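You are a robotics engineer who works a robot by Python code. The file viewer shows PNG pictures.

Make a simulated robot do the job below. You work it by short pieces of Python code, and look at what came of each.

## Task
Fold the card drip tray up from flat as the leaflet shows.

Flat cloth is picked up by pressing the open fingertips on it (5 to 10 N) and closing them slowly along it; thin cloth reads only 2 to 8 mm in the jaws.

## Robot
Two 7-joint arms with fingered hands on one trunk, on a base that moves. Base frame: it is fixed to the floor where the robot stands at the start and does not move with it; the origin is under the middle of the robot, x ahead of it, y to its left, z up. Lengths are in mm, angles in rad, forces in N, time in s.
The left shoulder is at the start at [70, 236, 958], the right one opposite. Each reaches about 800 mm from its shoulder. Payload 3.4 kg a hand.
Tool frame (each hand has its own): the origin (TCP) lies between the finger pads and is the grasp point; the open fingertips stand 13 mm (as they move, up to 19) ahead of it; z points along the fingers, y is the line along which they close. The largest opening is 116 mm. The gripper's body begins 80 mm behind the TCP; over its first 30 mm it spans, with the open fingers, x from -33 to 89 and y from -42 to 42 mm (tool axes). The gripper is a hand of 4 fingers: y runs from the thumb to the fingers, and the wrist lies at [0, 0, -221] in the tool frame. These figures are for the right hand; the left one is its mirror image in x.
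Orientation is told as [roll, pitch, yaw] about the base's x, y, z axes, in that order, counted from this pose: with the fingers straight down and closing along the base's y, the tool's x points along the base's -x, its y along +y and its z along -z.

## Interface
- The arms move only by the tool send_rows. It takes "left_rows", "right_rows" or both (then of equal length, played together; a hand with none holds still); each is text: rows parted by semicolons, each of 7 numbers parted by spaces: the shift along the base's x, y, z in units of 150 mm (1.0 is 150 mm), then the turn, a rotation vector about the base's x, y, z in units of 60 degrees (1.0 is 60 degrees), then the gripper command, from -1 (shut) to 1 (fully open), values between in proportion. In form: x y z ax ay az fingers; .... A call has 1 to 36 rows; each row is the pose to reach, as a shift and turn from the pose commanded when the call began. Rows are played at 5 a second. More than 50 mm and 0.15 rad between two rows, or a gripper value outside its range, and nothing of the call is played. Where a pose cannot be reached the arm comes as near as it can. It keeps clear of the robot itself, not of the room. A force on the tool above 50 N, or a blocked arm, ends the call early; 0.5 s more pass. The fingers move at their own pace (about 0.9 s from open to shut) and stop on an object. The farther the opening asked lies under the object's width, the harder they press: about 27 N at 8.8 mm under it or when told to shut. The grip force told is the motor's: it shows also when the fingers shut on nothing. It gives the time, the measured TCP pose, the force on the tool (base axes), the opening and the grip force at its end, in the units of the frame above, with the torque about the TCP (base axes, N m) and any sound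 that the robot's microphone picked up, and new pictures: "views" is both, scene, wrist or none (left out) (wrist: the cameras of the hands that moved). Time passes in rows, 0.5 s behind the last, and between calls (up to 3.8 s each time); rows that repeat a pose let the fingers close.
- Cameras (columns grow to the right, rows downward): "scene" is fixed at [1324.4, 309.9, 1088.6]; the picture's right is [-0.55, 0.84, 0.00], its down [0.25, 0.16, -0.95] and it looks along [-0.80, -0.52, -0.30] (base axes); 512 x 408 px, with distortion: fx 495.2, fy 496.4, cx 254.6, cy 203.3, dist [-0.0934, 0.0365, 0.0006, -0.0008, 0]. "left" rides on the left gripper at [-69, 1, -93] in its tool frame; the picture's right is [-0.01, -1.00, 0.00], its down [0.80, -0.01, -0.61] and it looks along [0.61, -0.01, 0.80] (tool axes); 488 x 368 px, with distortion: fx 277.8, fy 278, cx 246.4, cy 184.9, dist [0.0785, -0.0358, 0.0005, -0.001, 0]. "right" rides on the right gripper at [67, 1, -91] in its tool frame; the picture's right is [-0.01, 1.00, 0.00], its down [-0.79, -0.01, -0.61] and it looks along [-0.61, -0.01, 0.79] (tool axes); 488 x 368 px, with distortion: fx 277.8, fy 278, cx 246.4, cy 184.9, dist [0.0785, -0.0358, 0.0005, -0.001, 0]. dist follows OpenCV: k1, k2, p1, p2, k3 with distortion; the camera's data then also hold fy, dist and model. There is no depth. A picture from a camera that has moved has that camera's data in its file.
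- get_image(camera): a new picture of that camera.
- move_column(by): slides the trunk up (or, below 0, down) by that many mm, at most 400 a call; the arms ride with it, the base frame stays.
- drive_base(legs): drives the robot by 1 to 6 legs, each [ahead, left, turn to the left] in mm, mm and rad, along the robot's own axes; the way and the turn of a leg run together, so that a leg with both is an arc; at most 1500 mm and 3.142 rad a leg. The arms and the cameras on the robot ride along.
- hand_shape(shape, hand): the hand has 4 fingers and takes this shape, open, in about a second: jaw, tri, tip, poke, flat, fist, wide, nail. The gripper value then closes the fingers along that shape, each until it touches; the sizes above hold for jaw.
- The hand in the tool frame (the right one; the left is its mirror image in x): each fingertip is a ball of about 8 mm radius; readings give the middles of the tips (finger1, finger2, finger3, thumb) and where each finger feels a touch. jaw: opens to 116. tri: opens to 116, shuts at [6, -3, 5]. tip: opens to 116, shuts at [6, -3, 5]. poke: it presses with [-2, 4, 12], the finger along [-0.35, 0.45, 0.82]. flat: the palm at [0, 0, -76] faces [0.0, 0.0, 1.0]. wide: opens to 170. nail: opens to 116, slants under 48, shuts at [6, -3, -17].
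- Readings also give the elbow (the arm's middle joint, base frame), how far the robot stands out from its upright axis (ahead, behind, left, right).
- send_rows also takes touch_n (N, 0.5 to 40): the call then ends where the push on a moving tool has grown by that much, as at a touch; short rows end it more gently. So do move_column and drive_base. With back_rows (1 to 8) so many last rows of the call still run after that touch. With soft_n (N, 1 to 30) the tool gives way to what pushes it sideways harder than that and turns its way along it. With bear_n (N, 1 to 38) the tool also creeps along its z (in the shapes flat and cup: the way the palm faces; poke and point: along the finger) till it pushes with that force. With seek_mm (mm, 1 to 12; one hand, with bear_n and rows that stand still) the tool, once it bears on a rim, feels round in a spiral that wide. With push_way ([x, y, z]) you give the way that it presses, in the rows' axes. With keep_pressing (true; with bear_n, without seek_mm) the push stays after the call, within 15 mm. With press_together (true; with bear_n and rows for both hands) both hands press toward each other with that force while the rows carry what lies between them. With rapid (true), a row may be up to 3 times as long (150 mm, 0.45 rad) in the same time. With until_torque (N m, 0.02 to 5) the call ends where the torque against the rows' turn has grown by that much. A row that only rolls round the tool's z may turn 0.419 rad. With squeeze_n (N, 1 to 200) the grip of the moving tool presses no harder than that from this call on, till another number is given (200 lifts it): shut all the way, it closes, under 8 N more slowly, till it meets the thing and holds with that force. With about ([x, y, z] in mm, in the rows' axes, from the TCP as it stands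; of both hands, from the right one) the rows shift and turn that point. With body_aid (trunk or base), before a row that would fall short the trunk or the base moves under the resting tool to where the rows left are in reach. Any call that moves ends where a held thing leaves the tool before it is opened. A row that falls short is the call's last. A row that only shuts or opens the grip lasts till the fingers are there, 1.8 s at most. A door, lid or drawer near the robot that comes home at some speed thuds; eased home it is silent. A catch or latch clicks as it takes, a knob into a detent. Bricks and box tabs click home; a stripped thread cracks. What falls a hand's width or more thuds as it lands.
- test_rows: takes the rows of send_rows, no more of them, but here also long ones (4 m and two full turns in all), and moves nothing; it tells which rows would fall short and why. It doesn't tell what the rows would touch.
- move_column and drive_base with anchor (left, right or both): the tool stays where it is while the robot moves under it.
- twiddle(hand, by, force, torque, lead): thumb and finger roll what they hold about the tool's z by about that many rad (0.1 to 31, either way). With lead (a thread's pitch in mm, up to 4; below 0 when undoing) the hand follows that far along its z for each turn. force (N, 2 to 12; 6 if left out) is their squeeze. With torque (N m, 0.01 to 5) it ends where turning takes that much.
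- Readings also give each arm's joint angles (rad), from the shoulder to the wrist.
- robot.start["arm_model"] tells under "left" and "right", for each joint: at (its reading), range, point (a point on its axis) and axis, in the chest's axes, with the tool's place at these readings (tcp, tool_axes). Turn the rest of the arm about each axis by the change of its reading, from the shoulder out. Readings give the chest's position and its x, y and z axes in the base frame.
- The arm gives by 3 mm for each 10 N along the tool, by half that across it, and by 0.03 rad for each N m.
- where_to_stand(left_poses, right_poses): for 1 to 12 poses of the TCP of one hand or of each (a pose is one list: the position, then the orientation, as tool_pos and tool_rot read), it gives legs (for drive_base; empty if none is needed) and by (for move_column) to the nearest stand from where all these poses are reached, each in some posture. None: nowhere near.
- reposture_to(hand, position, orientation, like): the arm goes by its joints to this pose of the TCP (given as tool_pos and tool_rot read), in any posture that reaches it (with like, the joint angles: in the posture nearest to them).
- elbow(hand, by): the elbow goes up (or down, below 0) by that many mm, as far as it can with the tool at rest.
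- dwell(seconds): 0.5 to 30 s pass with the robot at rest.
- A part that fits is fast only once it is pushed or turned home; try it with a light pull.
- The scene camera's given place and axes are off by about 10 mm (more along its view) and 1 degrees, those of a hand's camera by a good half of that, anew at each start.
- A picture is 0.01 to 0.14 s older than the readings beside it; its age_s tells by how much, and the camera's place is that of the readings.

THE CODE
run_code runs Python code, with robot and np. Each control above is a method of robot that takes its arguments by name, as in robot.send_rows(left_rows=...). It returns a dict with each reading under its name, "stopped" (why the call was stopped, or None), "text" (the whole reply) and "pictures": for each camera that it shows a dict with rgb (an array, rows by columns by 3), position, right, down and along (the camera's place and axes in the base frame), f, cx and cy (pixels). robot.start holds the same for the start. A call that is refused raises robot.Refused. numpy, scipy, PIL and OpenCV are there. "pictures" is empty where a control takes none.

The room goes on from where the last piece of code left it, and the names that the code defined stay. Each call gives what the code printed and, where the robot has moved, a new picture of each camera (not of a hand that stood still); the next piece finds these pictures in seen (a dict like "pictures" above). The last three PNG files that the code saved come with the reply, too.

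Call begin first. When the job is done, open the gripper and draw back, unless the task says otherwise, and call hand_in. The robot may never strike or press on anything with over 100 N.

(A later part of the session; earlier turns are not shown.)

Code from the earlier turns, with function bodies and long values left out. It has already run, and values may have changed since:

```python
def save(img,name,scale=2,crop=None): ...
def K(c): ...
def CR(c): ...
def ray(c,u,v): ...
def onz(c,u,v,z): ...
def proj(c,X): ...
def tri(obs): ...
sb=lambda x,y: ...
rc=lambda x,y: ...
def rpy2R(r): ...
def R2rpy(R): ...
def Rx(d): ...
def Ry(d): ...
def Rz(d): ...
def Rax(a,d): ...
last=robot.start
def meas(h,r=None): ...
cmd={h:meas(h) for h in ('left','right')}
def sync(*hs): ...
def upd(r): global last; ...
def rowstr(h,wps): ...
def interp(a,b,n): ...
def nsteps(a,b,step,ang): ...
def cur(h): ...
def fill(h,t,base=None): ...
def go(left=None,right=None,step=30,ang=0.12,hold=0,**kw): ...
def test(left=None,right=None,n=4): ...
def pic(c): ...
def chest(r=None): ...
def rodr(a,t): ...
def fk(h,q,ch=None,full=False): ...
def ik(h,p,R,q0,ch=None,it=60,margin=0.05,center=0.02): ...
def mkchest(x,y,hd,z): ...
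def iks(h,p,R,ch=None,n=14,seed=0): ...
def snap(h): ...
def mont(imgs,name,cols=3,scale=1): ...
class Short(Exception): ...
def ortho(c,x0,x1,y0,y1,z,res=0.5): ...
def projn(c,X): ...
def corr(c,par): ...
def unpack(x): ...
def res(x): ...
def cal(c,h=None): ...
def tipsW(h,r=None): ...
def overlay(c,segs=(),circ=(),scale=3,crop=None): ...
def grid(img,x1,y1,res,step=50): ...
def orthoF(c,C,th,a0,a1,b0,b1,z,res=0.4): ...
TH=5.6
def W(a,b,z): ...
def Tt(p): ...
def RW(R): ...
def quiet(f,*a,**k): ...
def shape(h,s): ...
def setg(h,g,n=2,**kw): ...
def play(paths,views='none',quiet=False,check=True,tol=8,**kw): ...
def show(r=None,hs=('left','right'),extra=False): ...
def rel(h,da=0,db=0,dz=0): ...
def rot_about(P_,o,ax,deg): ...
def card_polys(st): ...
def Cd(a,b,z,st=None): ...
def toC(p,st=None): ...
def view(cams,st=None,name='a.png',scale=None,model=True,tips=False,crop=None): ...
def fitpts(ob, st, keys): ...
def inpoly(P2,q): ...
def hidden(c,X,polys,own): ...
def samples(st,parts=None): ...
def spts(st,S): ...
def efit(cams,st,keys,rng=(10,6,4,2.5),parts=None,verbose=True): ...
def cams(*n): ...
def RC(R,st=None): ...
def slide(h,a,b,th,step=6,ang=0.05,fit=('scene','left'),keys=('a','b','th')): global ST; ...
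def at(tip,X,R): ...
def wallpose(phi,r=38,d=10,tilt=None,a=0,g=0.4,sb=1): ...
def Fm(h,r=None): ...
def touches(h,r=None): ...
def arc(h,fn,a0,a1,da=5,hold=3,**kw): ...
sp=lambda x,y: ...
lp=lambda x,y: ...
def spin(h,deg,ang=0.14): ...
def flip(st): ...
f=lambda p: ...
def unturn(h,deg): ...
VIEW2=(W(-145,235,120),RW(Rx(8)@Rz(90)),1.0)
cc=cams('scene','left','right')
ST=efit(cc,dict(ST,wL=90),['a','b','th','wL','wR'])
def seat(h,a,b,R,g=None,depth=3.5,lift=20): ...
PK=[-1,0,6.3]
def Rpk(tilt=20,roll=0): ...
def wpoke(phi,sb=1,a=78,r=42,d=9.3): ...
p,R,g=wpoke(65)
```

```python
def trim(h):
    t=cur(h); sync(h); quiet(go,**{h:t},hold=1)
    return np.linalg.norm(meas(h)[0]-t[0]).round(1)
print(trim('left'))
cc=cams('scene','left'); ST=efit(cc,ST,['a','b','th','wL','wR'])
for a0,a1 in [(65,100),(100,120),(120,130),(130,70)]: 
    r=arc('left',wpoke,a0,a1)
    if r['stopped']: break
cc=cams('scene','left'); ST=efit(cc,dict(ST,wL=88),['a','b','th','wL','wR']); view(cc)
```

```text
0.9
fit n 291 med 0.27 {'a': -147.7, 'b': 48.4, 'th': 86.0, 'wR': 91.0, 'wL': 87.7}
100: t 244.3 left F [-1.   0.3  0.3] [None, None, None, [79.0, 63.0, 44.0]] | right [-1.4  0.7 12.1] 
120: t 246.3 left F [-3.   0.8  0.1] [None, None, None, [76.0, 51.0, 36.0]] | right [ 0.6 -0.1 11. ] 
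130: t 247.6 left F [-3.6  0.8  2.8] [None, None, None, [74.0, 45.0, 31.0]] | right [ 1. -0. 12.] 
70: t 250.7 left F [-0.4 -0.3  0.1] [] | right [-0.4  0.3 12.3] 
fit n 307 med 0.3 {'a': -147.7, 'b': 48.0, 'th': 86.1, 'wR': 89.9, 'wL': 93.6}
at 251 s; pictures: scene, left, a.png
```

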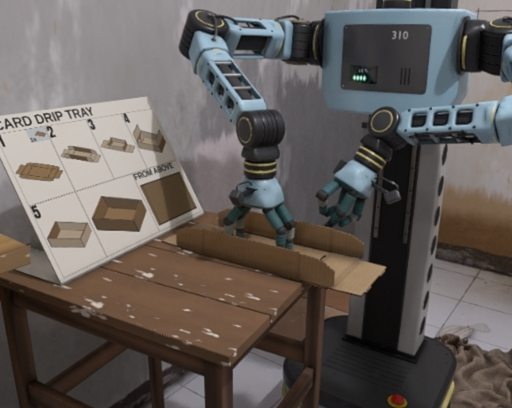

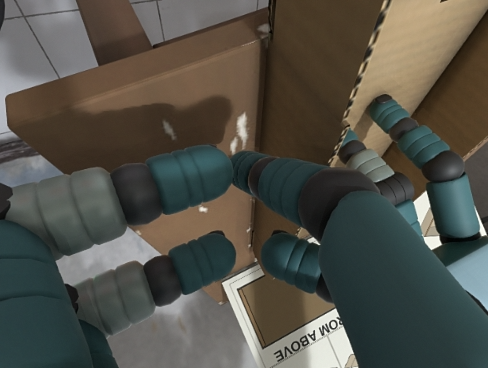

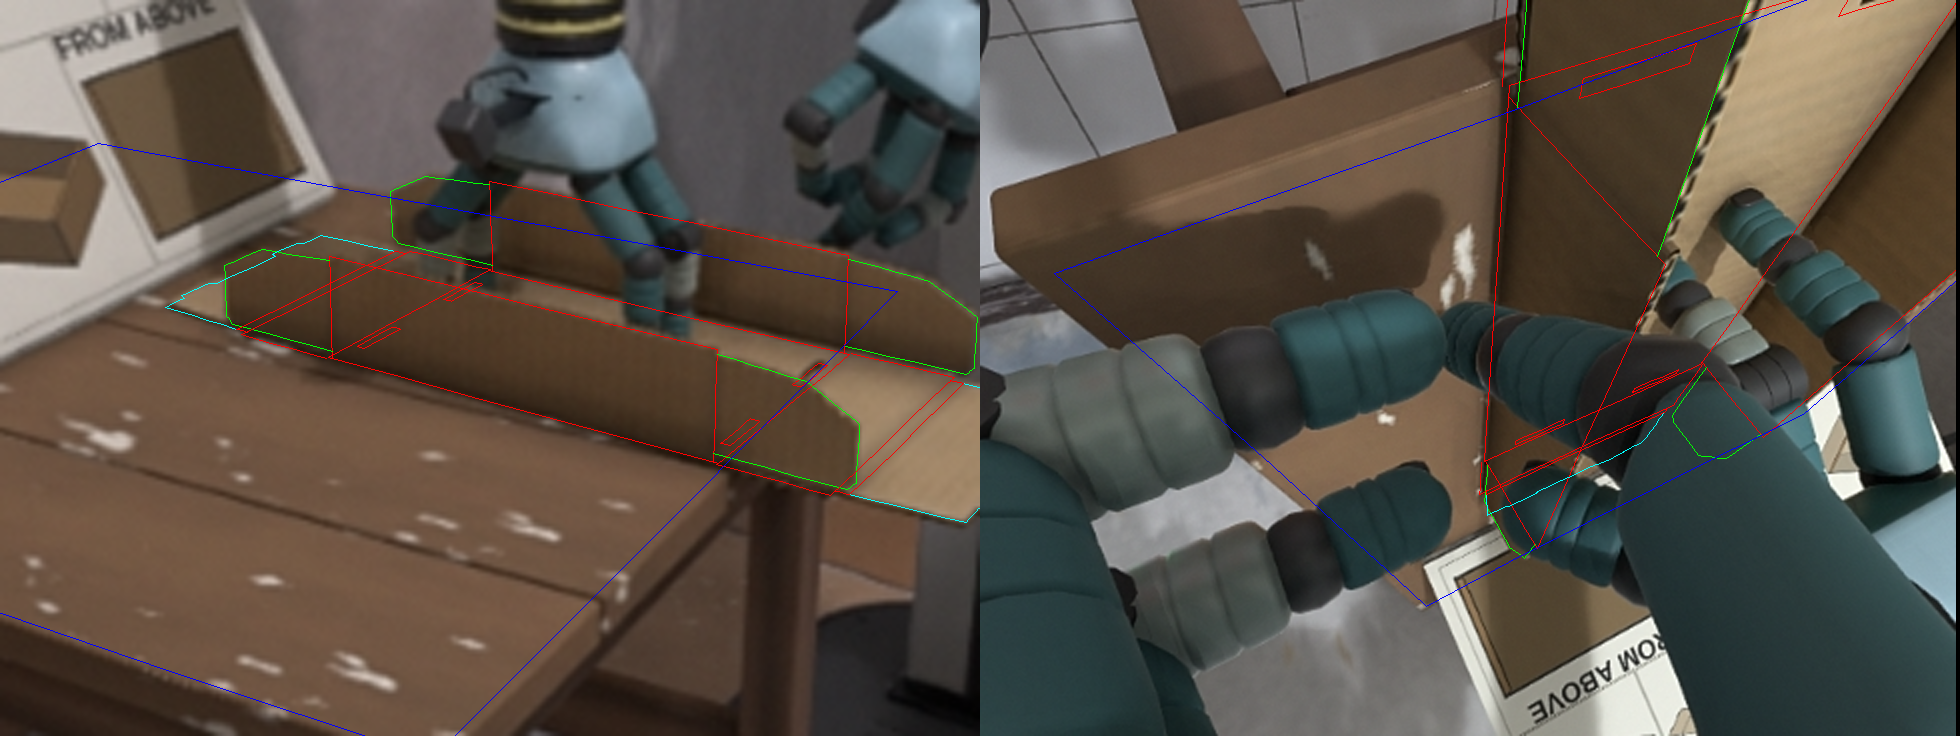

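```python
def epoke(psi,sb=1,d=45,z=32,off=9.3):
    R=Rpk(22,-28 if sb>0 else 0);f=np.radians(psi)
    X=Cd(100.5+d*np.cos(f)+off*np.sin(f),sb*(69-d*np.sin(f)+off*np.cos(f)),z)
    return (at(PK,X,R),R,1.0)
ST.update(a=-146.3,b=48.4,wL=90,wR=91)
quiet(go,left=epoke(-15),step=15,hold=1); trim('left')
for a0,a1 in [(-15,20),(20,50),(50,80),(80,105),(105,125),(125,65)]: 
    r=arc('left',epoke,a0,a1)
    if r['stopped']: break
cc=cams('scene','left'); ST=efit(cc,dict(ST,eFL=85),['a','b','th','wL','wR','eFL'],rng=(16,10,6,4,2.5)); view(cc)
```

```text
20: t 254.9 left F [-0.9  0.   0.1] [None, None, None, [147.0, 54.0, 32.0]] | right [-0.1  0.2 12.8] 
50: t 257.2 left F [-0.8  0.7 -0.1] [None, None, None, [126.0, 36.0, 32.0]] | right [ 0.  -0.4 12.3] 
80: t 259.4 left F [-0.2  0.7 -0.2] [None, None, None, [109.0, 21.0, 31.0]] | right [-0.3 -0.3 12.5] 
105: t 261.6 left F [-4.2  7.   7.5] [None, [95.0, 67.0, 50.0], None, [90.0, 23.0, 33.0]] | right [ 1.5 -2.8 10.4] 
125: t 263.3 left F [-0.1  4.5  9.2] [None, [77.0, 65.0, 50.0], None, [77.0, 30.0, 36.0]] | right [ 0.6 -2.2 10.4] 
65: t 266.4 left F [ 0.1  0.3 -0. ] [] | right [-0.  -1.9 10.4] 
fit n 367 med 0.3 {'a': -145.5, 'b': 44.4, 'th': 86.2, 'wR': 90.2, 'wL': 92.7, 'eFL': 81.8}
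at 266 s; pictures: scene, left, a.png
```

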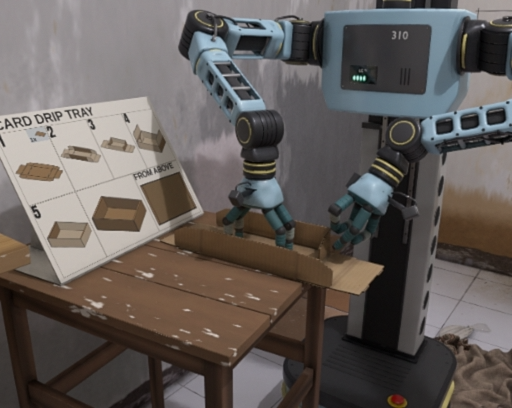

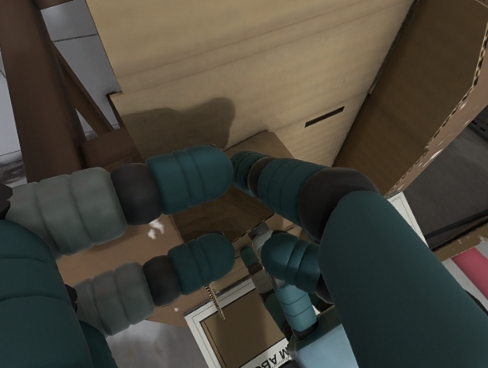

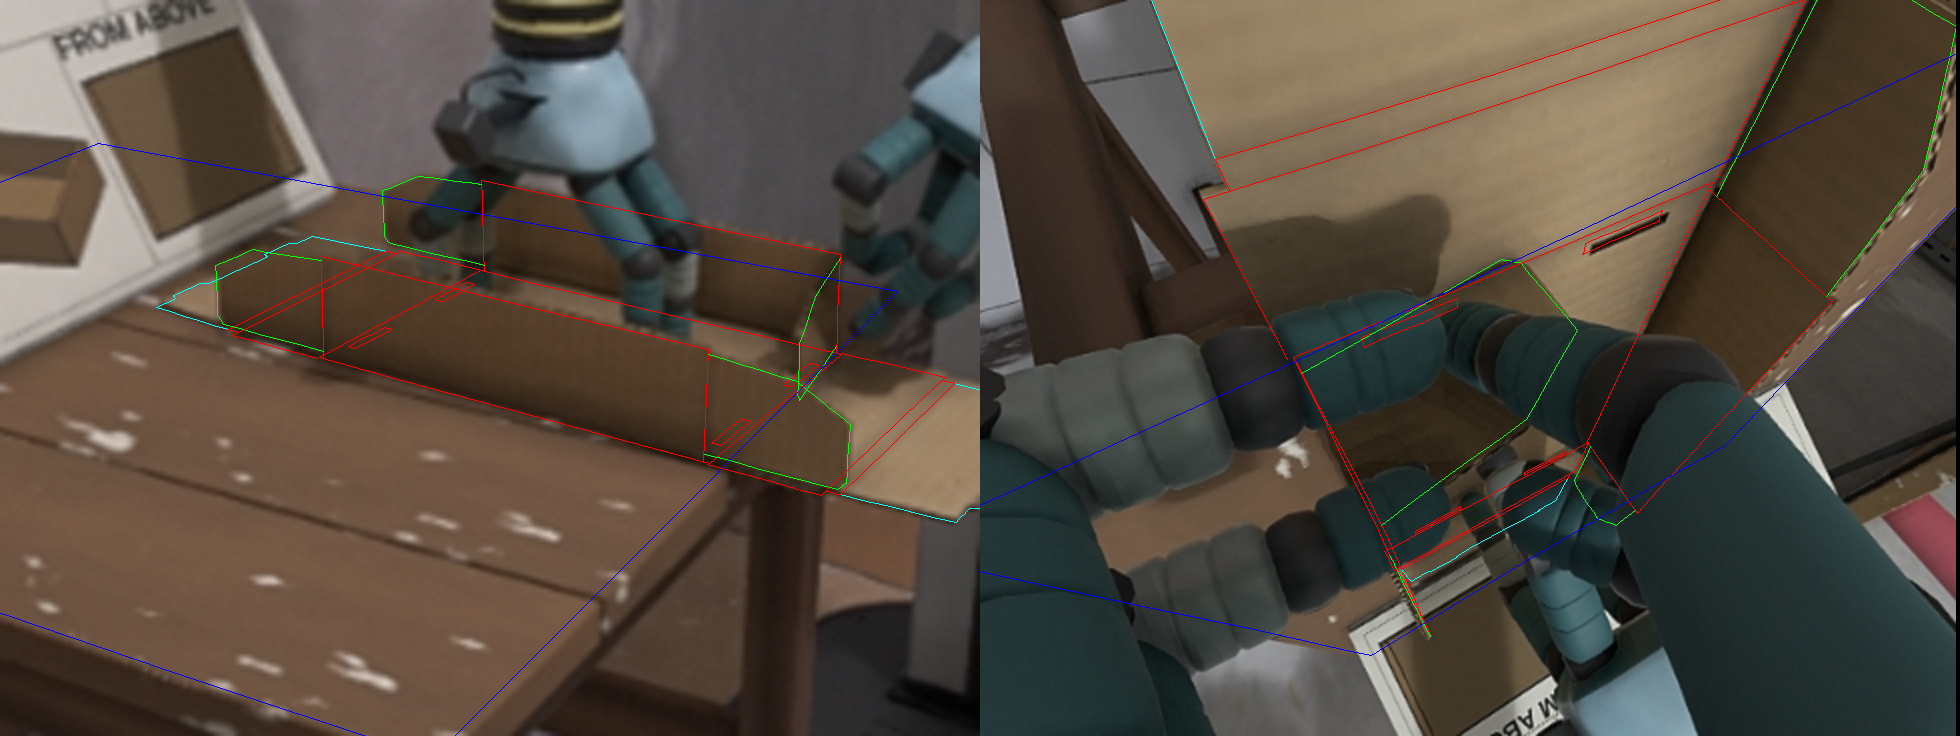

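```python
def knuckle(t,i,h):
    sx=[1,-1,-1,1][i]*(1 if h=='right' else -1); sy=[1,1,-1,-1][i]
    B=np.array([19*sx,28*sy,-80.]);t=np.array(t,float);d=t-B;D=min(np.linalg.norm(d),96);u=d/np.linalg.norm(d)
    L1,L2=46.6,49.5;x=(D*D+L1*L1-L2*L2)/(2*D);hh=np.sqrt(max(L1*L1-x*x,0))
    n=np.array([0,sy*u[2],-sy*u[1]]);n/=np.linalg.norm(n)
    return B,B+u*x+n*hh
def jawtips(h,gap,tz=4.5):
    s=1 if h=='right' else -1;y=gap/2+8
    return [[19*s,y,tz],[-19*s,y,tz],[-19*s,-y,tz],[19*s,-y,tz]]
def spheres(h,p,R,tips=None):
    tips=tips if tips is not None else last[h+'_fingertips'];S=[]
    for i,t in enumerate(tips):
        B,Kn=knuckle(t,i,h);t=np.array(t,float)
        S.append((t,8,f'tip{i}'))
        for f in (0.17,0.33,0.5,0.67,0.83): S.append((t+(Kn-t)*f,8.5+f*1.5,f'dist{i}'))
        for f in (0,0.25,0.5,0.75,1): S.append((Kn+(B-Kn)*f,11,f'prox{i}'))
    s=1 if h=='right' else -1
    for x in (-18,0,18):
        for y in (-27,-9,9,27):
            for z in (-91,-108): S.append((np.array([x,y,z]),15,'palm'))
    for z in (-88,-100,-112): S.append((np.array([-42*s,0,z]),13,'block'))
    S.append((np.array([74*s,0,-101]),22,'cam'));S.append((np.array([48*s,0,-103]),10,'cam'))
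    for z in (-140,-165): S.append((np.array([0,0,z]),30,'wrist'))
    for z in (-195,-221): S.append((np.array([0,0,z]),45,'wrist'))
    return np.array([p+R@a for a,_,_ in S]),np.array([b for _,b,_ in S]),[c for _,_,c in S]
def polydist(X,v):
    e1=v[1]-v[0];e1=e1/np.linalg.norm(e1);n=np.cross(e1,v[2]-v[0]);n/=np.linalg.norm(n);e2=np.cross(n,e1)
    ins=inpoly(np.c_[(v-v[0])@e1,(v-v[0])@e2],np.c_[(X-v[0])@e1,(X-v[0])@e2]);d=np.where(ins,np.abs((X-v[0])@n),1e9)
    for i in range(len(v)):
        A,B=v[i],v[(i+1)%len(v)];L=((B-A)**2).sum()
        if L<1e-6: continue
        t=np.clip((X-A)@(B-A)/L,0,1);d=np.minimum(d,np.linalg.norm(X-A-t[:,None]*(B-A),axis=1))
    return d
LEAF=np.array([[480,-393,720],[890,-355,720],[903,-497,985],[493,-535,985]],float)
def clearance(h,pose,st=None,tips=None,lim=6,other=True):
    st=st or ST;X,r,lab=spheres(h,pose[0],pose[1],tips);out={}
    def add(name,d):
        for k in np.where(d<lim)[0]: out[(lab[k],name)]=min(out.get((lab[k],name),99),round(float(d[k]),1))
    for k,v in card_polys(st).items():
        if not k.startswith('slot'): add(k,polydist(X,v)-r-1.25)
    T=Tt(X);q=np.c_[np.maximum(0,np.maximum(T[:,0]-167,-302-T[:,0])),np.maximum(0,T[:,1]-151),np.maximum(0,np.maximum(T[:,2]+2.2,-90-T[:,2]))]
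    add('table',np.linalg.norm(q,axis=1)-r); add('leaflet',polydist(X,LEAF)-r-20)
    if other is not False:
        o='left' if h=='right' else 'right'
        X2,r2,l2=spheres(o,*(cmd[o] if other is True else other[:2]),None if other is True or len(other)<4 else other[3])
        add('otherhand',(np.linalg.norm(X[:,None]-X2[None],axis=2)-r2[None]).min(1)-r-10)
    return {f'{a}-{b}':v for (a,b),v in sorted(out.items(),key=lambda t:t[1])}
for psi in (80,105,125): print('L',psi,clearance('left',epoke(psi),dict(ST,eFL=psi)))
def epoke(psi,sb=1,d=45,z=32,off=9.3):
    R=Rpk(15,np.interp(psi,[0,70],[-25,0]) if sb>0 else 0);f=np.radians(psi)
    X=Cd(100.5+d*np.cos(f)+off*np.sin(f),sb*(69-d*np.sin(f)+off*np.cos(f)),z)
    return (at(PK,X,R),R,1.0)
for psi in (0,30,60,80,105,130): print('L',psi,clearance('left',epoke(psi),dict(ST,eFL=psi)))
for psi in (0,30,60,80,105,130): print('R',psi,clearance('left',epoke(psi,-1),dict(ST,eFR=psi)))
```

```text
L 80 {'tip1-eFL': -0.1, 'tip3-eFL': 0.2, 'dist1-eFL': 0.5, 'dist1-wL': 1.5, 'dist3-eFL': 3.3}
L 105 {'dist1-wL': -7.2, 'tip3-eFL': -0.9, 'dist1-eFL': -0.7, 'tip1-eFL': 0.8, 'dist3-eFL': 2.5}
L 125 {'dist1-wL': -6.1, 'tip3-eFL': -1.7, 'dist3-eFL': 1.5, 'dist0-wL': 2.3, 'dist0-eFL': 2.3, 'tip1-wL': 4.3}
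L 0 {'dist3-eFL': 0.5, 'tip3-eFL': 2.6}
L 30 {'dist3-eFL': 0.6, 'tip3-eFL': 2.0}
L 60 {'tip3-eFL': 0.9, 'dist3-eFL': 1.0}
L 80 {'tip3-eFL': 0.1, 'dist3-eFL': 1.8}
L 105 {'tip3-eFL': -1.0, 'dist3-eFL': 2.7}
L 130 {'tip3-eFL': -1.8, 'tip2-otherhand': -1.5, 'dist2-otherhand': 1.8, 'dist3-eFL': 2.8, 'dist0-wL': 4.5, 'tip1-otherhand': 5.5, 'dist0-eFL': 6.0}
R 0 {'tip3-eFR': -0.6, 'dist3-eFR': 3.3}
R 30 {'tip3-eFR': -0.7, 'dist3-eFR': 4.3}
R 60 {'tip3-eFR': -0.6, 'dist3-eFR': 3.9}
R 80 {'tip3-eFR': -0.5, 'dist3-eFR': 2.9}
R 105 {'tip3-eFR': -0.2, 'dist3-eFR': 1.1}
R 130 {'tip1-otherhand': -3.2, 'dist3-eFR': -1.8, 'tip3-eFR': 0.2, 'dist1-otherhand': 0.2, 'tip2-otherhand': 5.2}
at 266 s; pictures: none, as the robot has not moved
```

```python
quiet(go,left=epoke(60),step=10,hold=1); trim('left')
for a0,a1 in [(60,110),(110,129),(129,60)]: 
    r=arc('left',epoke,a0,a1)
    if r['stopped']: break
quiet(go,left=(rel('left',dz=40),None))
p,R,g=epoke(-15,-1)
quiet(go,left=(p+[0,0,40],R));quiet(go,left=(p,R),step=12,hold=1);trim('left')
fR=lambda s:epoke(s,-1)
for a0,a1 in [(-15,40),(40,80),(80,110),(110,128),(128,60)]: 
    r=arc('left',fR,a0,a1)
    if r['stopped']: break
quiet(go,left=(rel('left',dz=40),None))
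shape('left','jaw')
VIEW3=(W(-145,190,130),RW(Rx(-22)@Rz(90)),1.0)
print(clearance('left',VIEW3,lim=20))
```

```text
110: t 271.4 left F [-0.1  0.5 -0. ] [None, None, None, [87.0, 23.0, 28.0]] | right [ 0.2 -1.7 10.8] 
129: t 273.0 left F [0.3 0.5 0.1] [None, None, None, [75.0, 34.0, 33.0]] | right [-0.1 -1.7 11. ] 
60: t 276.5 left F [-0.3 -0.1  0.3] [] | right [-0.  -1.4 11. ] 
40: t 284.1 left F [ 2.1  0.5 -0.7] [None, None, None, [138.0, -44.0, 32.0]] | right [-0.8 -1.6 11.6] 
80: t 287.0 left F [0.5 0.8 0.4] [None, None, None, [109.0, -29.0, 29.0]] | right [-0.4 -1.4 11.2] 
110: t 289.0 left F [0.  0.6 0.2] [None, None, None, [85.0, -27.0, 27.0]] | right [-0.3 -1.1 10.9] 
128: t 290.8 left F [-0.6  0.6 -0.1] [None, None, None, [76.0, -35.0, 33.0]] | right [-0.5 -0.9 10.8] 
60: t 294.3 left F [ 0.2 -0.2 -0.1] [] | right [-0.5 -1.4 10.8] 
{}
at 296 s; pictures: scene, left
```

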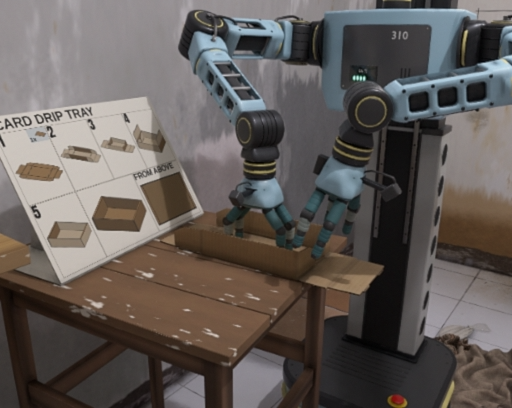

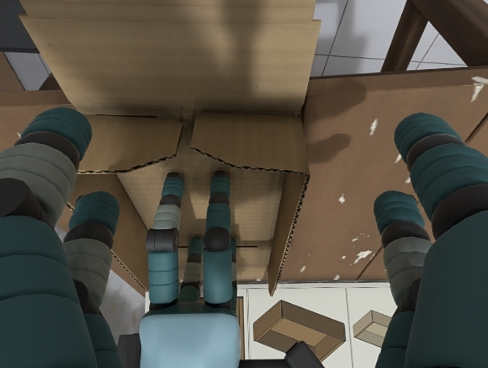

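```python
VIEW3=(W(-145,175,110),RW(Rx(5)@Rz(90)),1.0)
print(clearance('left',VIEW3,lim=20))
quiet(go,left=VIEW3,hold=1)
cc=cams('scene','left'); ST=efit(cc,dict(ST,eFL=87,eFR=85),['a','b','th','wL','wR','eFL','eFR']); view(cc)
```

```text
{}
fit n 448 med 0.37 {'a': -145.7, 'b': 45.1, 'th': 86.4, 'wR': 90.3, 'wL': 86.4, 'eFL': 89.3, 'eFR': 86.4}
at 298 s; pictures: scene, left, a.png
```

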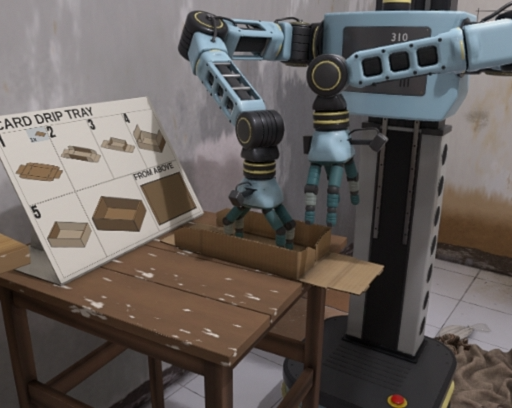

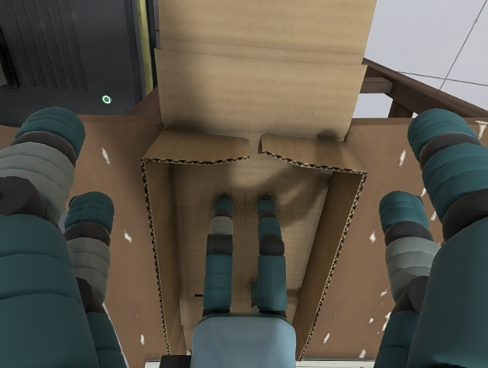

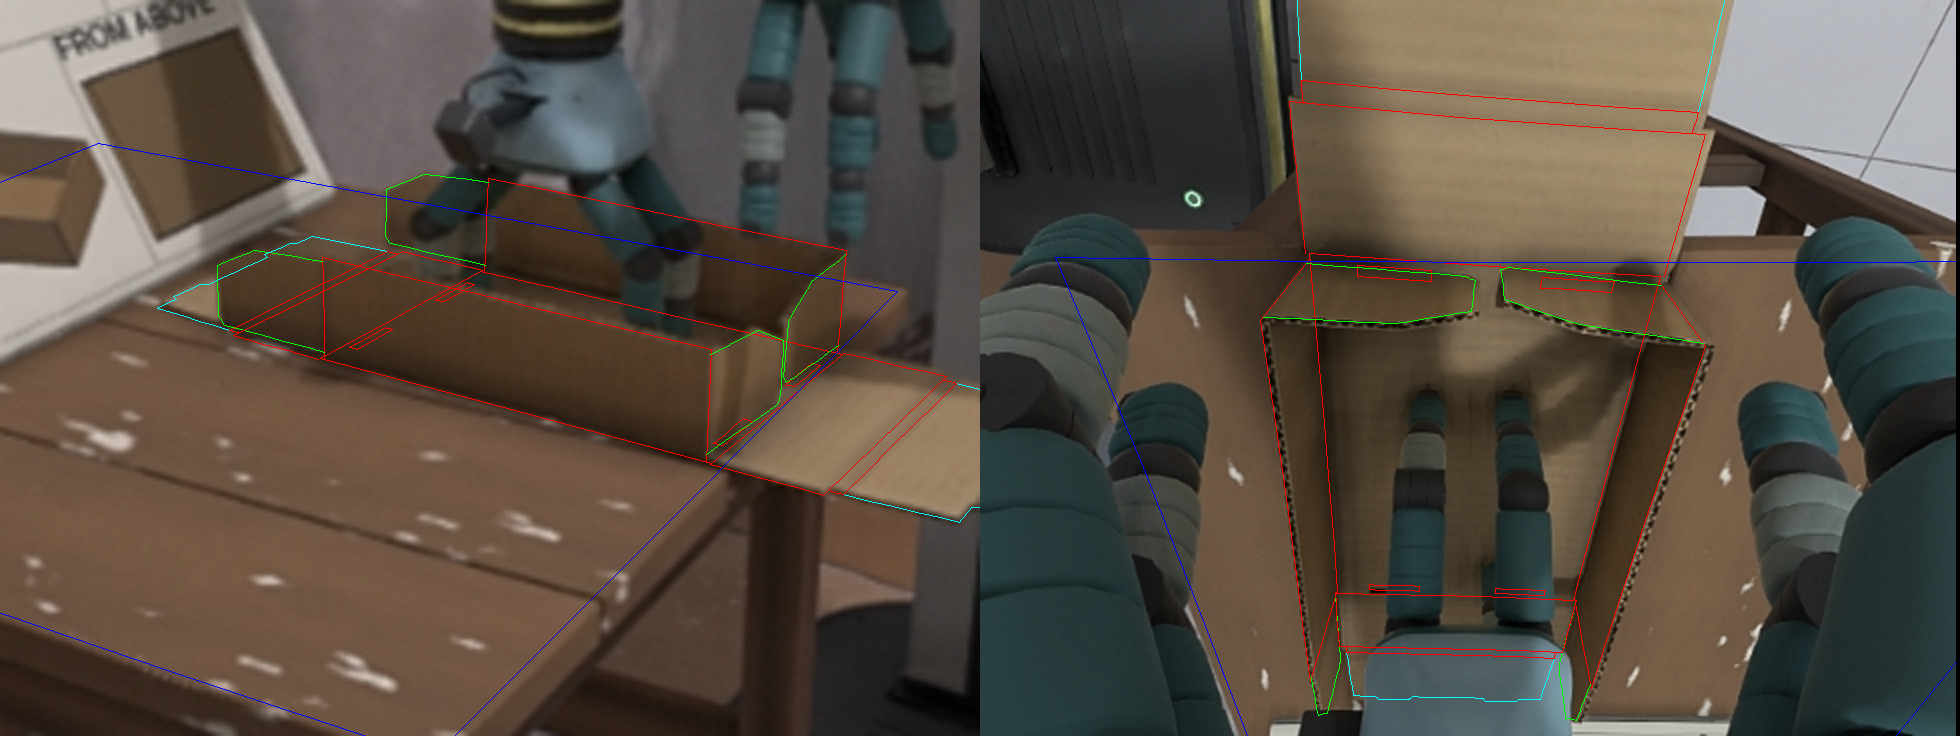

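```python
PARK=(W(-130,310,170),RW(Rz(90)),1.0)
def yawT(h):
    return (np.degrees(R2rpy(cmd[h][1])[2])-TH+45)%360-45
def spin_to(h,y):
    d=y-yawT(h);n=int(np.ceil(abs(d)/100))
    for k in range(n): spin(h,d/n)
def turn_tray(deg,to,keys,lead=31,g=0.53,up=72):
    global ST
    quiet(go,left=PARK)
    quiet(go,right=(rel('right',dz=8),None),step=4)
    pc=toC(cmd['right'][0]); quiet(go,right=(Cd(pc[0],pc[1],up),None),step=15)
    s=np.sign(deg);y=ST['th']+90+s*lead
    c=[y+180*k for k in range(-3,3) if -35<y+180*k<275 and -35<y+180*k+deg+s*8<275]
    y=min(c,key=lambda v:abs(v-yawT('right')))
    quiet(go,right=(Cd(0,0,up),None)); spin_to('right',y)
    quiet(seat,'right',0,0,cmd['right'][1],g=g,depth=3); print('seated F',Fm('right').round(1),touches('right'))
    th1=ST['th']+deg
    slide('right',-145,58,ST['th']+deg/2+s*5,ang=0.07,fit=None)
    ST['th']-=s*5
    cc=cams('scene','left'); ST=efit(cc,ST,['a','b','th'],rng=(16,10,6,4,2.5))
    slide('right',to[0],to[1],th1+s*1,ang=0.07,fit=None)
    cc=cams('scene','left'); ST=efit(cc,ST,['a','b','th'],rng=(16,10,6,4,2.5))
    if abs(deg)>135: ST=flip(ST)
    print(toC(tipsW('right')))
    unturn('right',-6*s)
turn_tray(183,(-145,42),None)
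view(cams('scene','left'))
```

```text
seated F [-0.3  0.5  2.3] [[51.0, 56.0, 1.0], [72.0, 24.0, 2.0], [-53.0, -52.0, 2.0], [-73.0, -20.0, 1.0]]
t 318.1 stopped: None
  right T [-147.4   58.6    7.7] [0.0, -0.001, 2.262] F [-0.  -0.1  1.8] M [0.01, -0.01, -0.09] gap 129.6 gf 0.1 right_touch:[[18.8, 75.1, 8.4], [-18.1, 73.5, 7.7], None, [19.5, -72.9, 7.9]]
fit n 442 med 0.7 {'a': -143.9, 'b': 58.4, 'th': 180.6, 'wR': 90.3, 'wL': 86.4, 'eFL': 89.3, 'eFR': 86.4}
t 323.7 stopped: None
  right T [-147.5   41.9    7.8] [0.002, 0.001, -2.453] F [-0.2  0.3  4.5] M [-0.02, -0.14, -0.07] gap 127.2 gf 0.1 right_touch:[[22.1, 78.7, 6.5], [-19.4, 73.1, 6.9], None, [17.7, -72.3, 8.5]]
fit n 391 med 0.42 {'a': -149.6, 'b': 43.0, 'th': 266.2, 'wR': 90.3, 'wL': 86.4, 'eFL': 89.3, 'eFR': 86.4}
[[-48.37 -61.9    8.03]
 [-70.22 -32.28   8.59]
 [ 46.84  57.8   10.2 ]
 [ 67.8   28.49   7.44]]
at 325 s; pictures: scene, right, left, a.png
```

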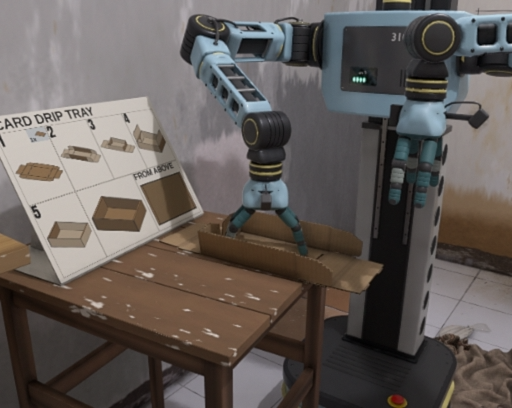

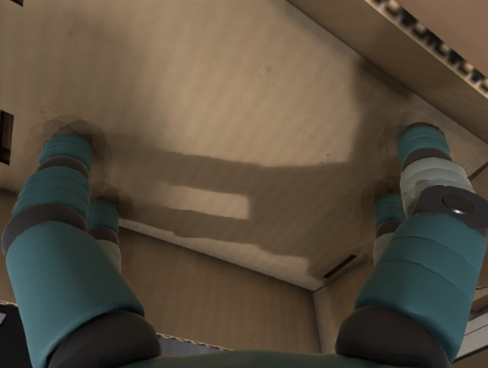

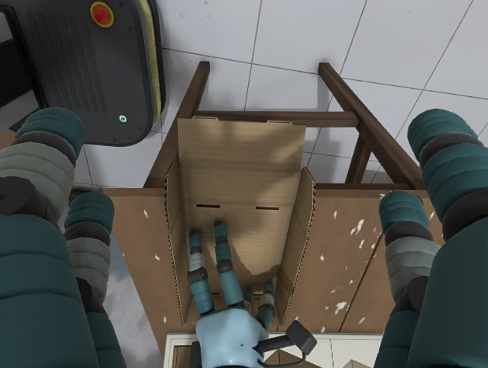

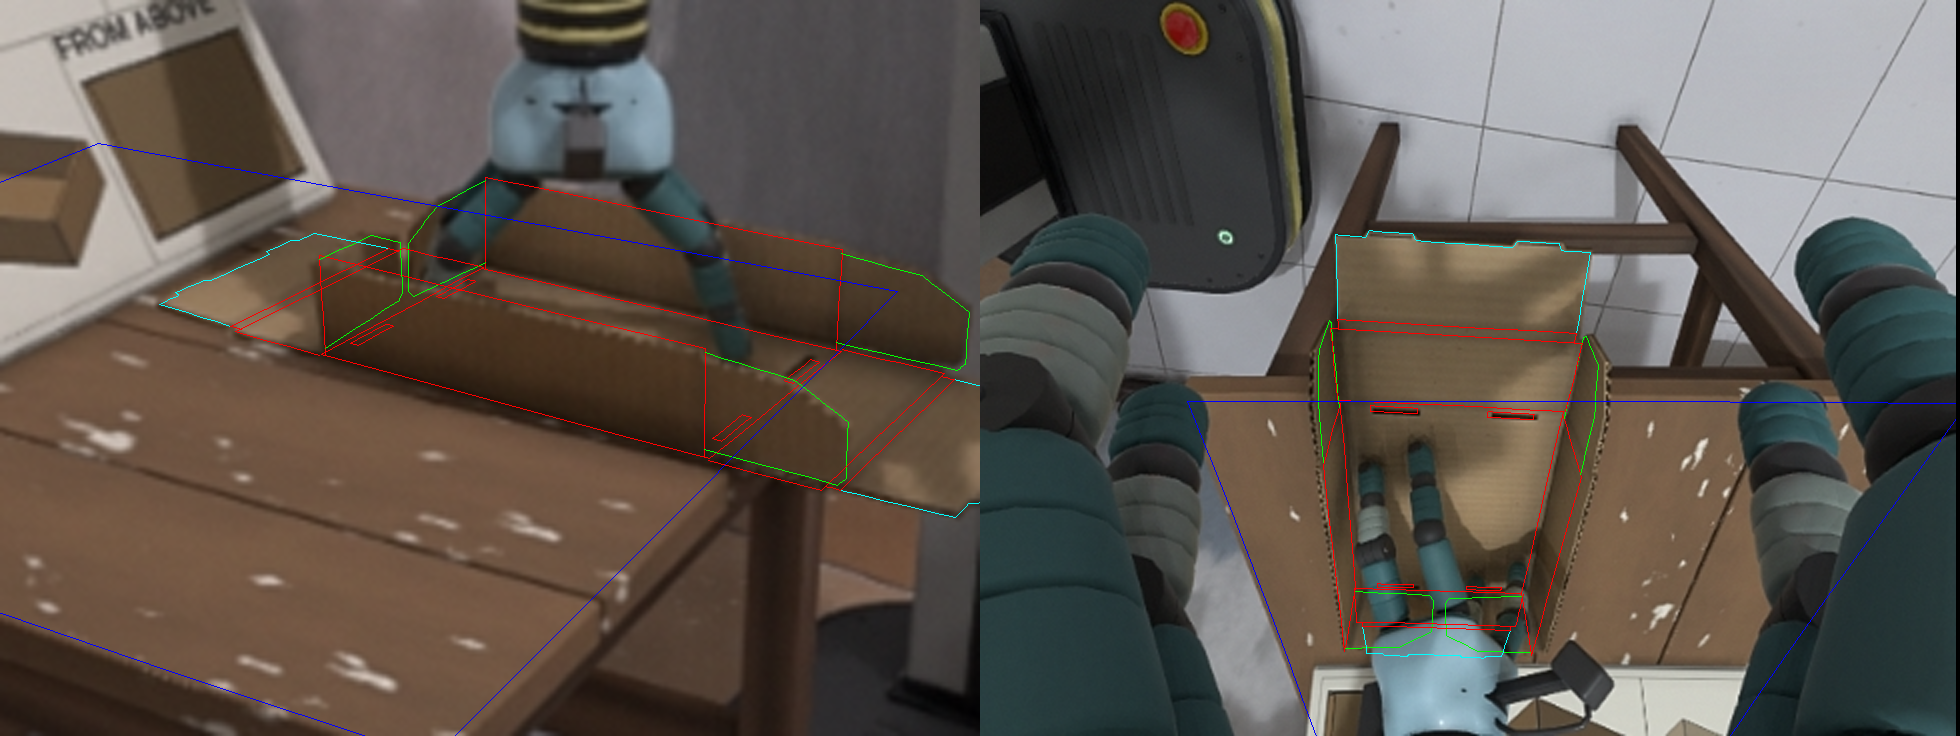

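```python
quiet(go,right=(rel('right',dz=12),None))
seat('right',-22,0,RC(Rz(90)),g=0.12,depth=6.5)
quiet(go,left=VIEW3,hold=1)
cc=cams('scene','left'); ST=efit(cc,ST,['a','b','th','wL','wR','eNL','eNR']); view(cc)
```

```text
t 331.1 stopped: None
  right T [-152.    23.3   12.2] [-0.001, -0.002, -3.103] F [-0.5 -0.8 13.5] M [0.04, 0.12, 0.02] gap 94.9 gf 0.3 right_touch:[[19.2, 60.4, 11.9], [-18.1, 61.8, 11.6], [-17.7, -60.0, 12.0], [17.2, -56.1, 12.5]]
fit n 392 med 0.45 {'a': -148.0, 'b': 43.8, 'th': 86.6, 'wL': 85.1, 'wR': 78.0, 'eNR': 92.1, 'eNL': 79.7}
at 334 s; pictures: scene, right, left, a.png
```

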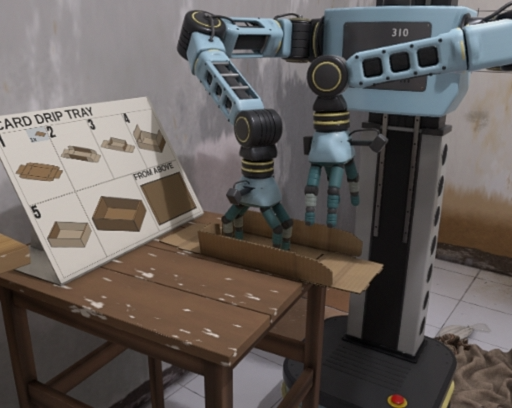

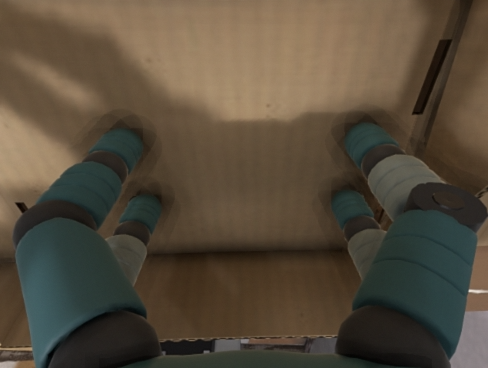

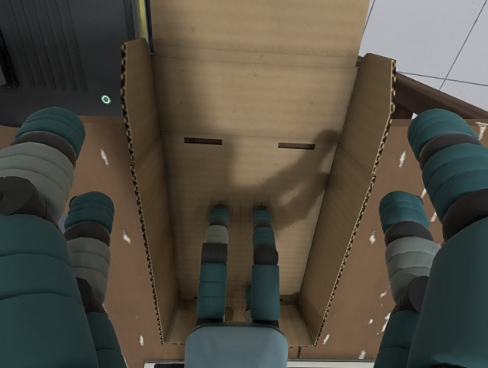

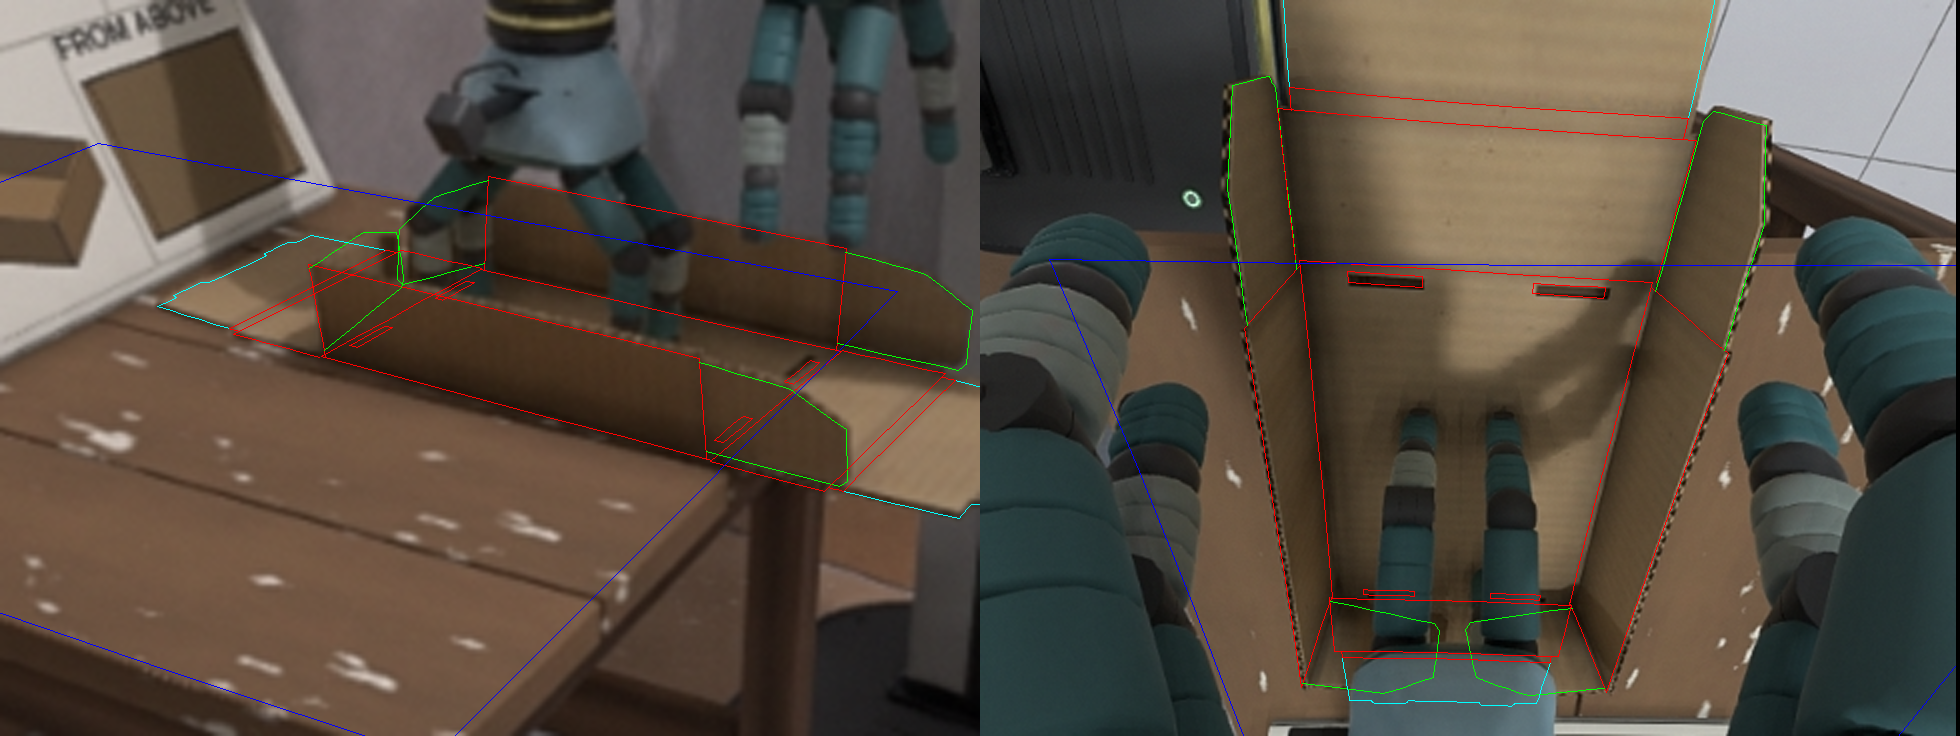

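```python
quiet(go,left=(rel('left',db=30,dz=20),None))
shape('left','poke')
def wpoke(phi,sb=1,a=82,r=40,d=9.3):
    R=Rpk(18,-22 if sb>0 else 0);f=np.radians(phi)
    X=Cd(a,sb*(69+r*np.cos(f)+d*np.sin(f)),r*np.sin(f)-d*np.cos(f))
    return (at(PK,X,R),R,1.0)
PKT=[[-19.5,12.9,-20.9],[18.8,11.6,-21.0],[18.9,-11.1,-20.9],[-0.7,-0.7,5.9]]
for sb,k in((-1,'wR'),(1,'wL')):
    for ph in (62,93): print(sb,ph,clearance('left',wpoke(ph,sb),dict(ST,**{k:max(ph,ST[k])}),PKT))
p,R,g=wpoke(60,-1)
quiet(go,left=(p+[0,0,60],R));quiet(go,left=(p,R),step=12,hold=1);trim('left')
fR=lambda s:wpoke(s,-1)
for a0,a1 in [(60,85),(85,91),(91,95),(95,65)]: 
    r=arc('left',fR,a0,a1,da=4)
    if np.linalg.norm(Fm('left'))>5: break
cc=cams('scene','left'); ST=efit(cc,dict(ST,wR=86),['a','b','th','wL','wR']); view(cc)
```

```text
-1 62 {'tip0-eFR': -3.8, 'dist0-eFR': -1.8, 'tip0-wR': -0.9, 'dist0-wR': 0.7, 'tip1-wR': 4.7}
-1 93 {'tip3-wR': 0.8, 'tip0-wR': 3.3, 'tip0-eFR': 3.3, 'dist3-wR': 5.0}
1 62 {'dist3-wL': 5.7}
1 93 {'dist3-wL': -3.3, 'tip3-wL': -0.4, 'dist3-eFL': 4.0}
85: t 343.0 left F [0.1 0.2 0.4] [] | right [-0.8  1.4 15.6] 
91: t 344.1 left F [ 0.6  0.2 -0.1] [None, None, None, [83.0, -72.0, 40.0]] | right [-0.5  1.5 15.8] 
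95: t 345.3 left F [ 2.   0.5 -0.6] [None, None, None, [81.0, -70.0, 39.0]] | right [-1.2  0.9 15.8] 
65: t 347.6 left F [-0.  -0.2 -0.2] [] | right [-0.8  1.2 15.4] 
fit n 251 med 0.42 {'a': -150.4, 'b': 42.6, 'th': 86.8, 'wL': 88.9, 'wR': 89.9, 'eNR': 92.1, 'eNL': 79.7}
at 348 s; pictures: scene, right, left, a.png
```

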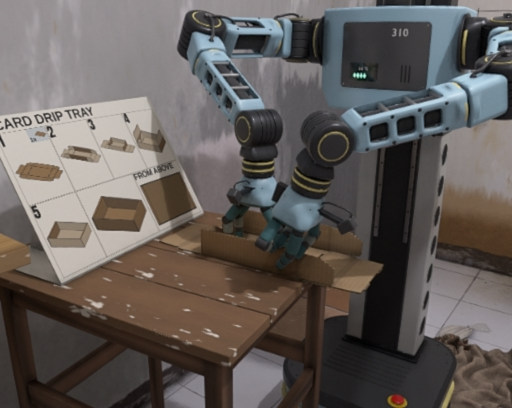

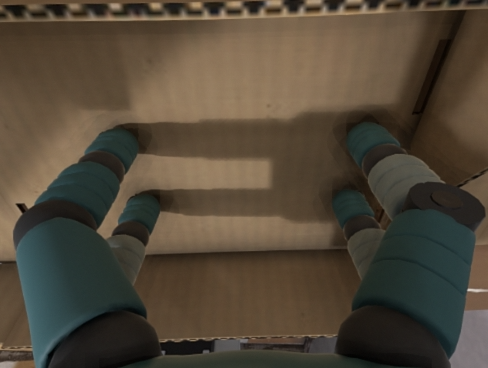

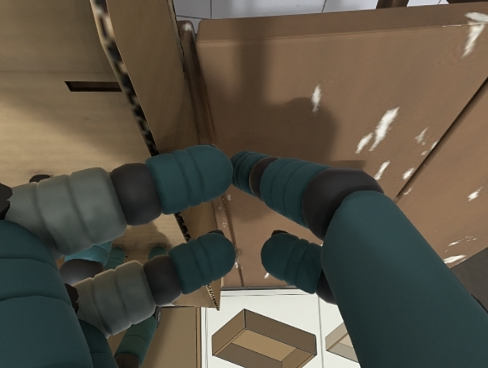

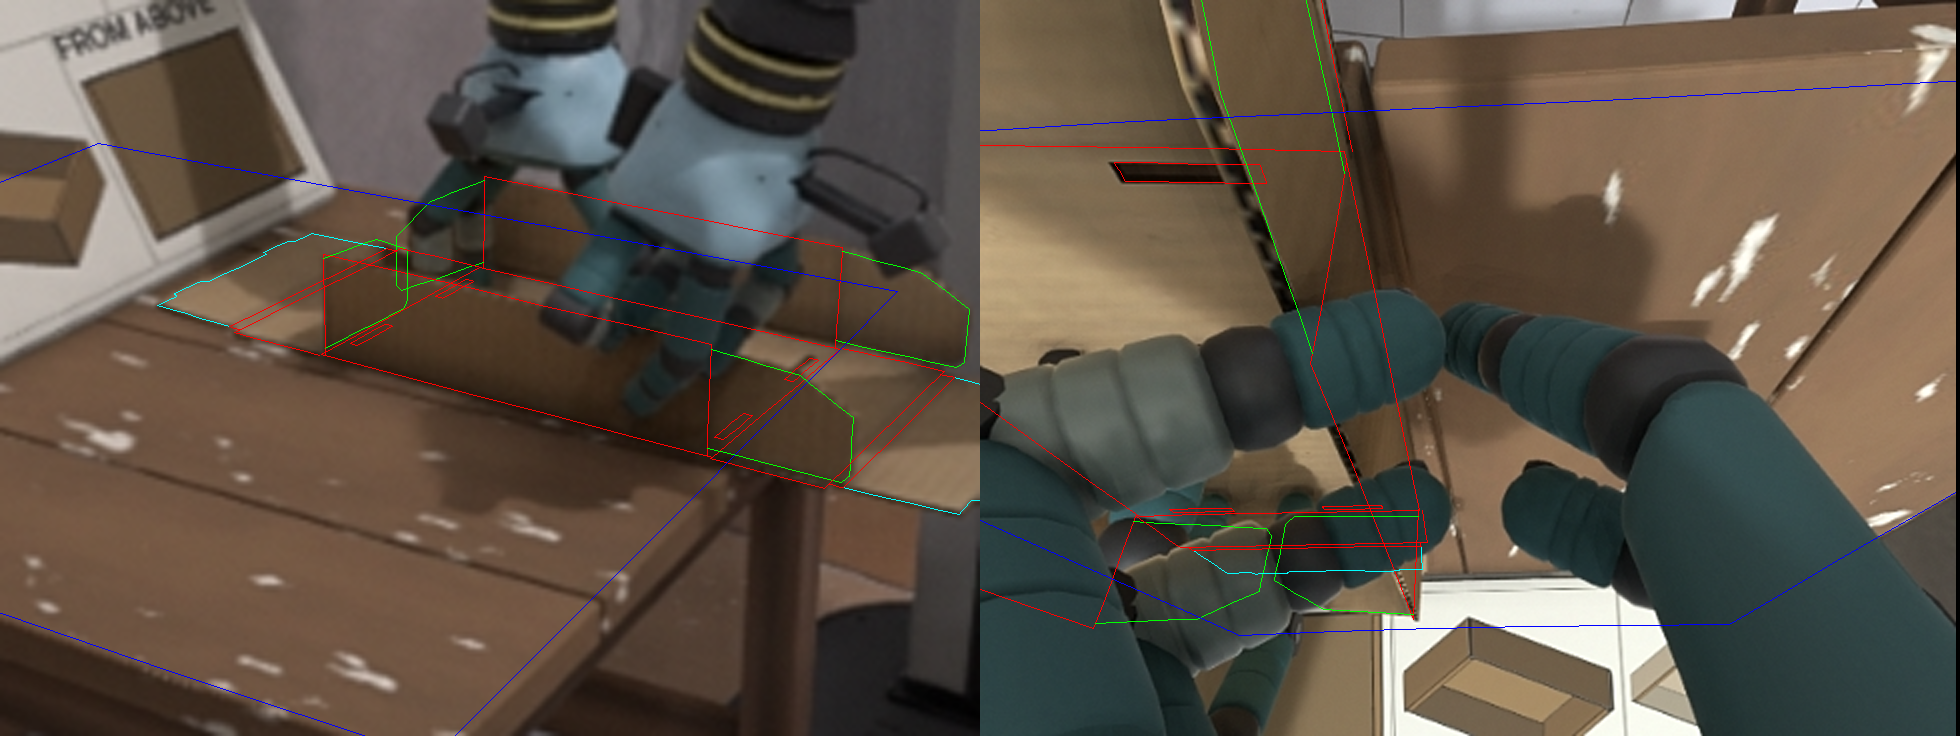

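```python
ST.update(a=-149,b=43.3,th=86.7)
quiet(go,left=(rel('left',da=10,dz=40),None))
def ear(sb,top=129):
    p,R,g=epoke(-17,sb);k='eFL' if sb>0 else 'eFR'
    for s in (-17,40,90,top): 
        c=clearance('left',epoke(s,sb),dict(ST,**{k:max(0,s)}),PKT,lim=1.5)
        c={a:b for a,b in c.items() if not(a[3:].startswith(('3-'+k,'t3-'+k)))}
        if c: print(s,c)
    quiet(go,left=(p+[0,0,45],R));quiet(go,left=(p,R),step=12,hold=1);trim('left')
    fe=lambda s:epoke(s,sb)
    for a0,a1 in [(-17,40),(40,90),(90,top),(top,60)]: 
        r=arc('left',fe,a0,a1)
        if np.linalg.norm(Fm('left'))>6 or r['stopped']: raise Short('force')
    quiet(go,left=(rel('left',dz=45),None)); ST[k]=88
ear(-1); ear(1)
quiet(go,left=VIEW3); shape('left','jaw')
cc=cams('scene','left'); ST=efit(cc,ST,['a','b','th','wL','wR','eFL','eFR','eNL','eNR']); view(cc)
```

```text
40: t 354.3 left F [ 1.   0.3 -0.3] [None, None, None, [137.0, -42.0, 32.0]] | right [-0.9  1.  15.5] 
90: t 357.2 left F [0.3 0.7 0.1] [None, None, None, [100.0, -27.0, 28.0]] | right [-1.   0.9 15.4] 
129: t 360.0 left F [-0.2  0.9  0.3] [None, None, None, [75.0, -34.0, 32.0]] | right [-0.8  0.9 15.3] 
60: t 363.5 left F [-0.   0.3  0.1] [] | right [-0.8  0.9 15.4] 
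40: t 370.7 left F [-1.   0.2 -0.2] [None, None, None, [132.0, 40.0, 36.0]] | right [-1.1  1.  14.6] 
90: t 373.9 left F [-0.3  0.5  0.4] [None, None, None, [99.0, 19.0, 28.0]] | right [-1.   1.1 14.9] 
129: t 376.7 left F [ 0.4  1.  -0. ] [None, None, None, [70.0, 32.0, 33.0]] | right [-0.6  0.3 13. ] 
60: t 380.7 left F [ 0.  -0.1 -0.1] [] | right [ 0.4 -0.2 13.6] 
fit n 404 med 0.43 {'a': -148.8, 'b': 43.3, 'th': 86.9, 'wL': 91.2, 'wR': 87.5, 'eNR': 96.5, 'eNL': 73.2, 'eFR': 87.0, 'eFL': 91.4}
at 384 s; pictures: scene, left, a.png
```

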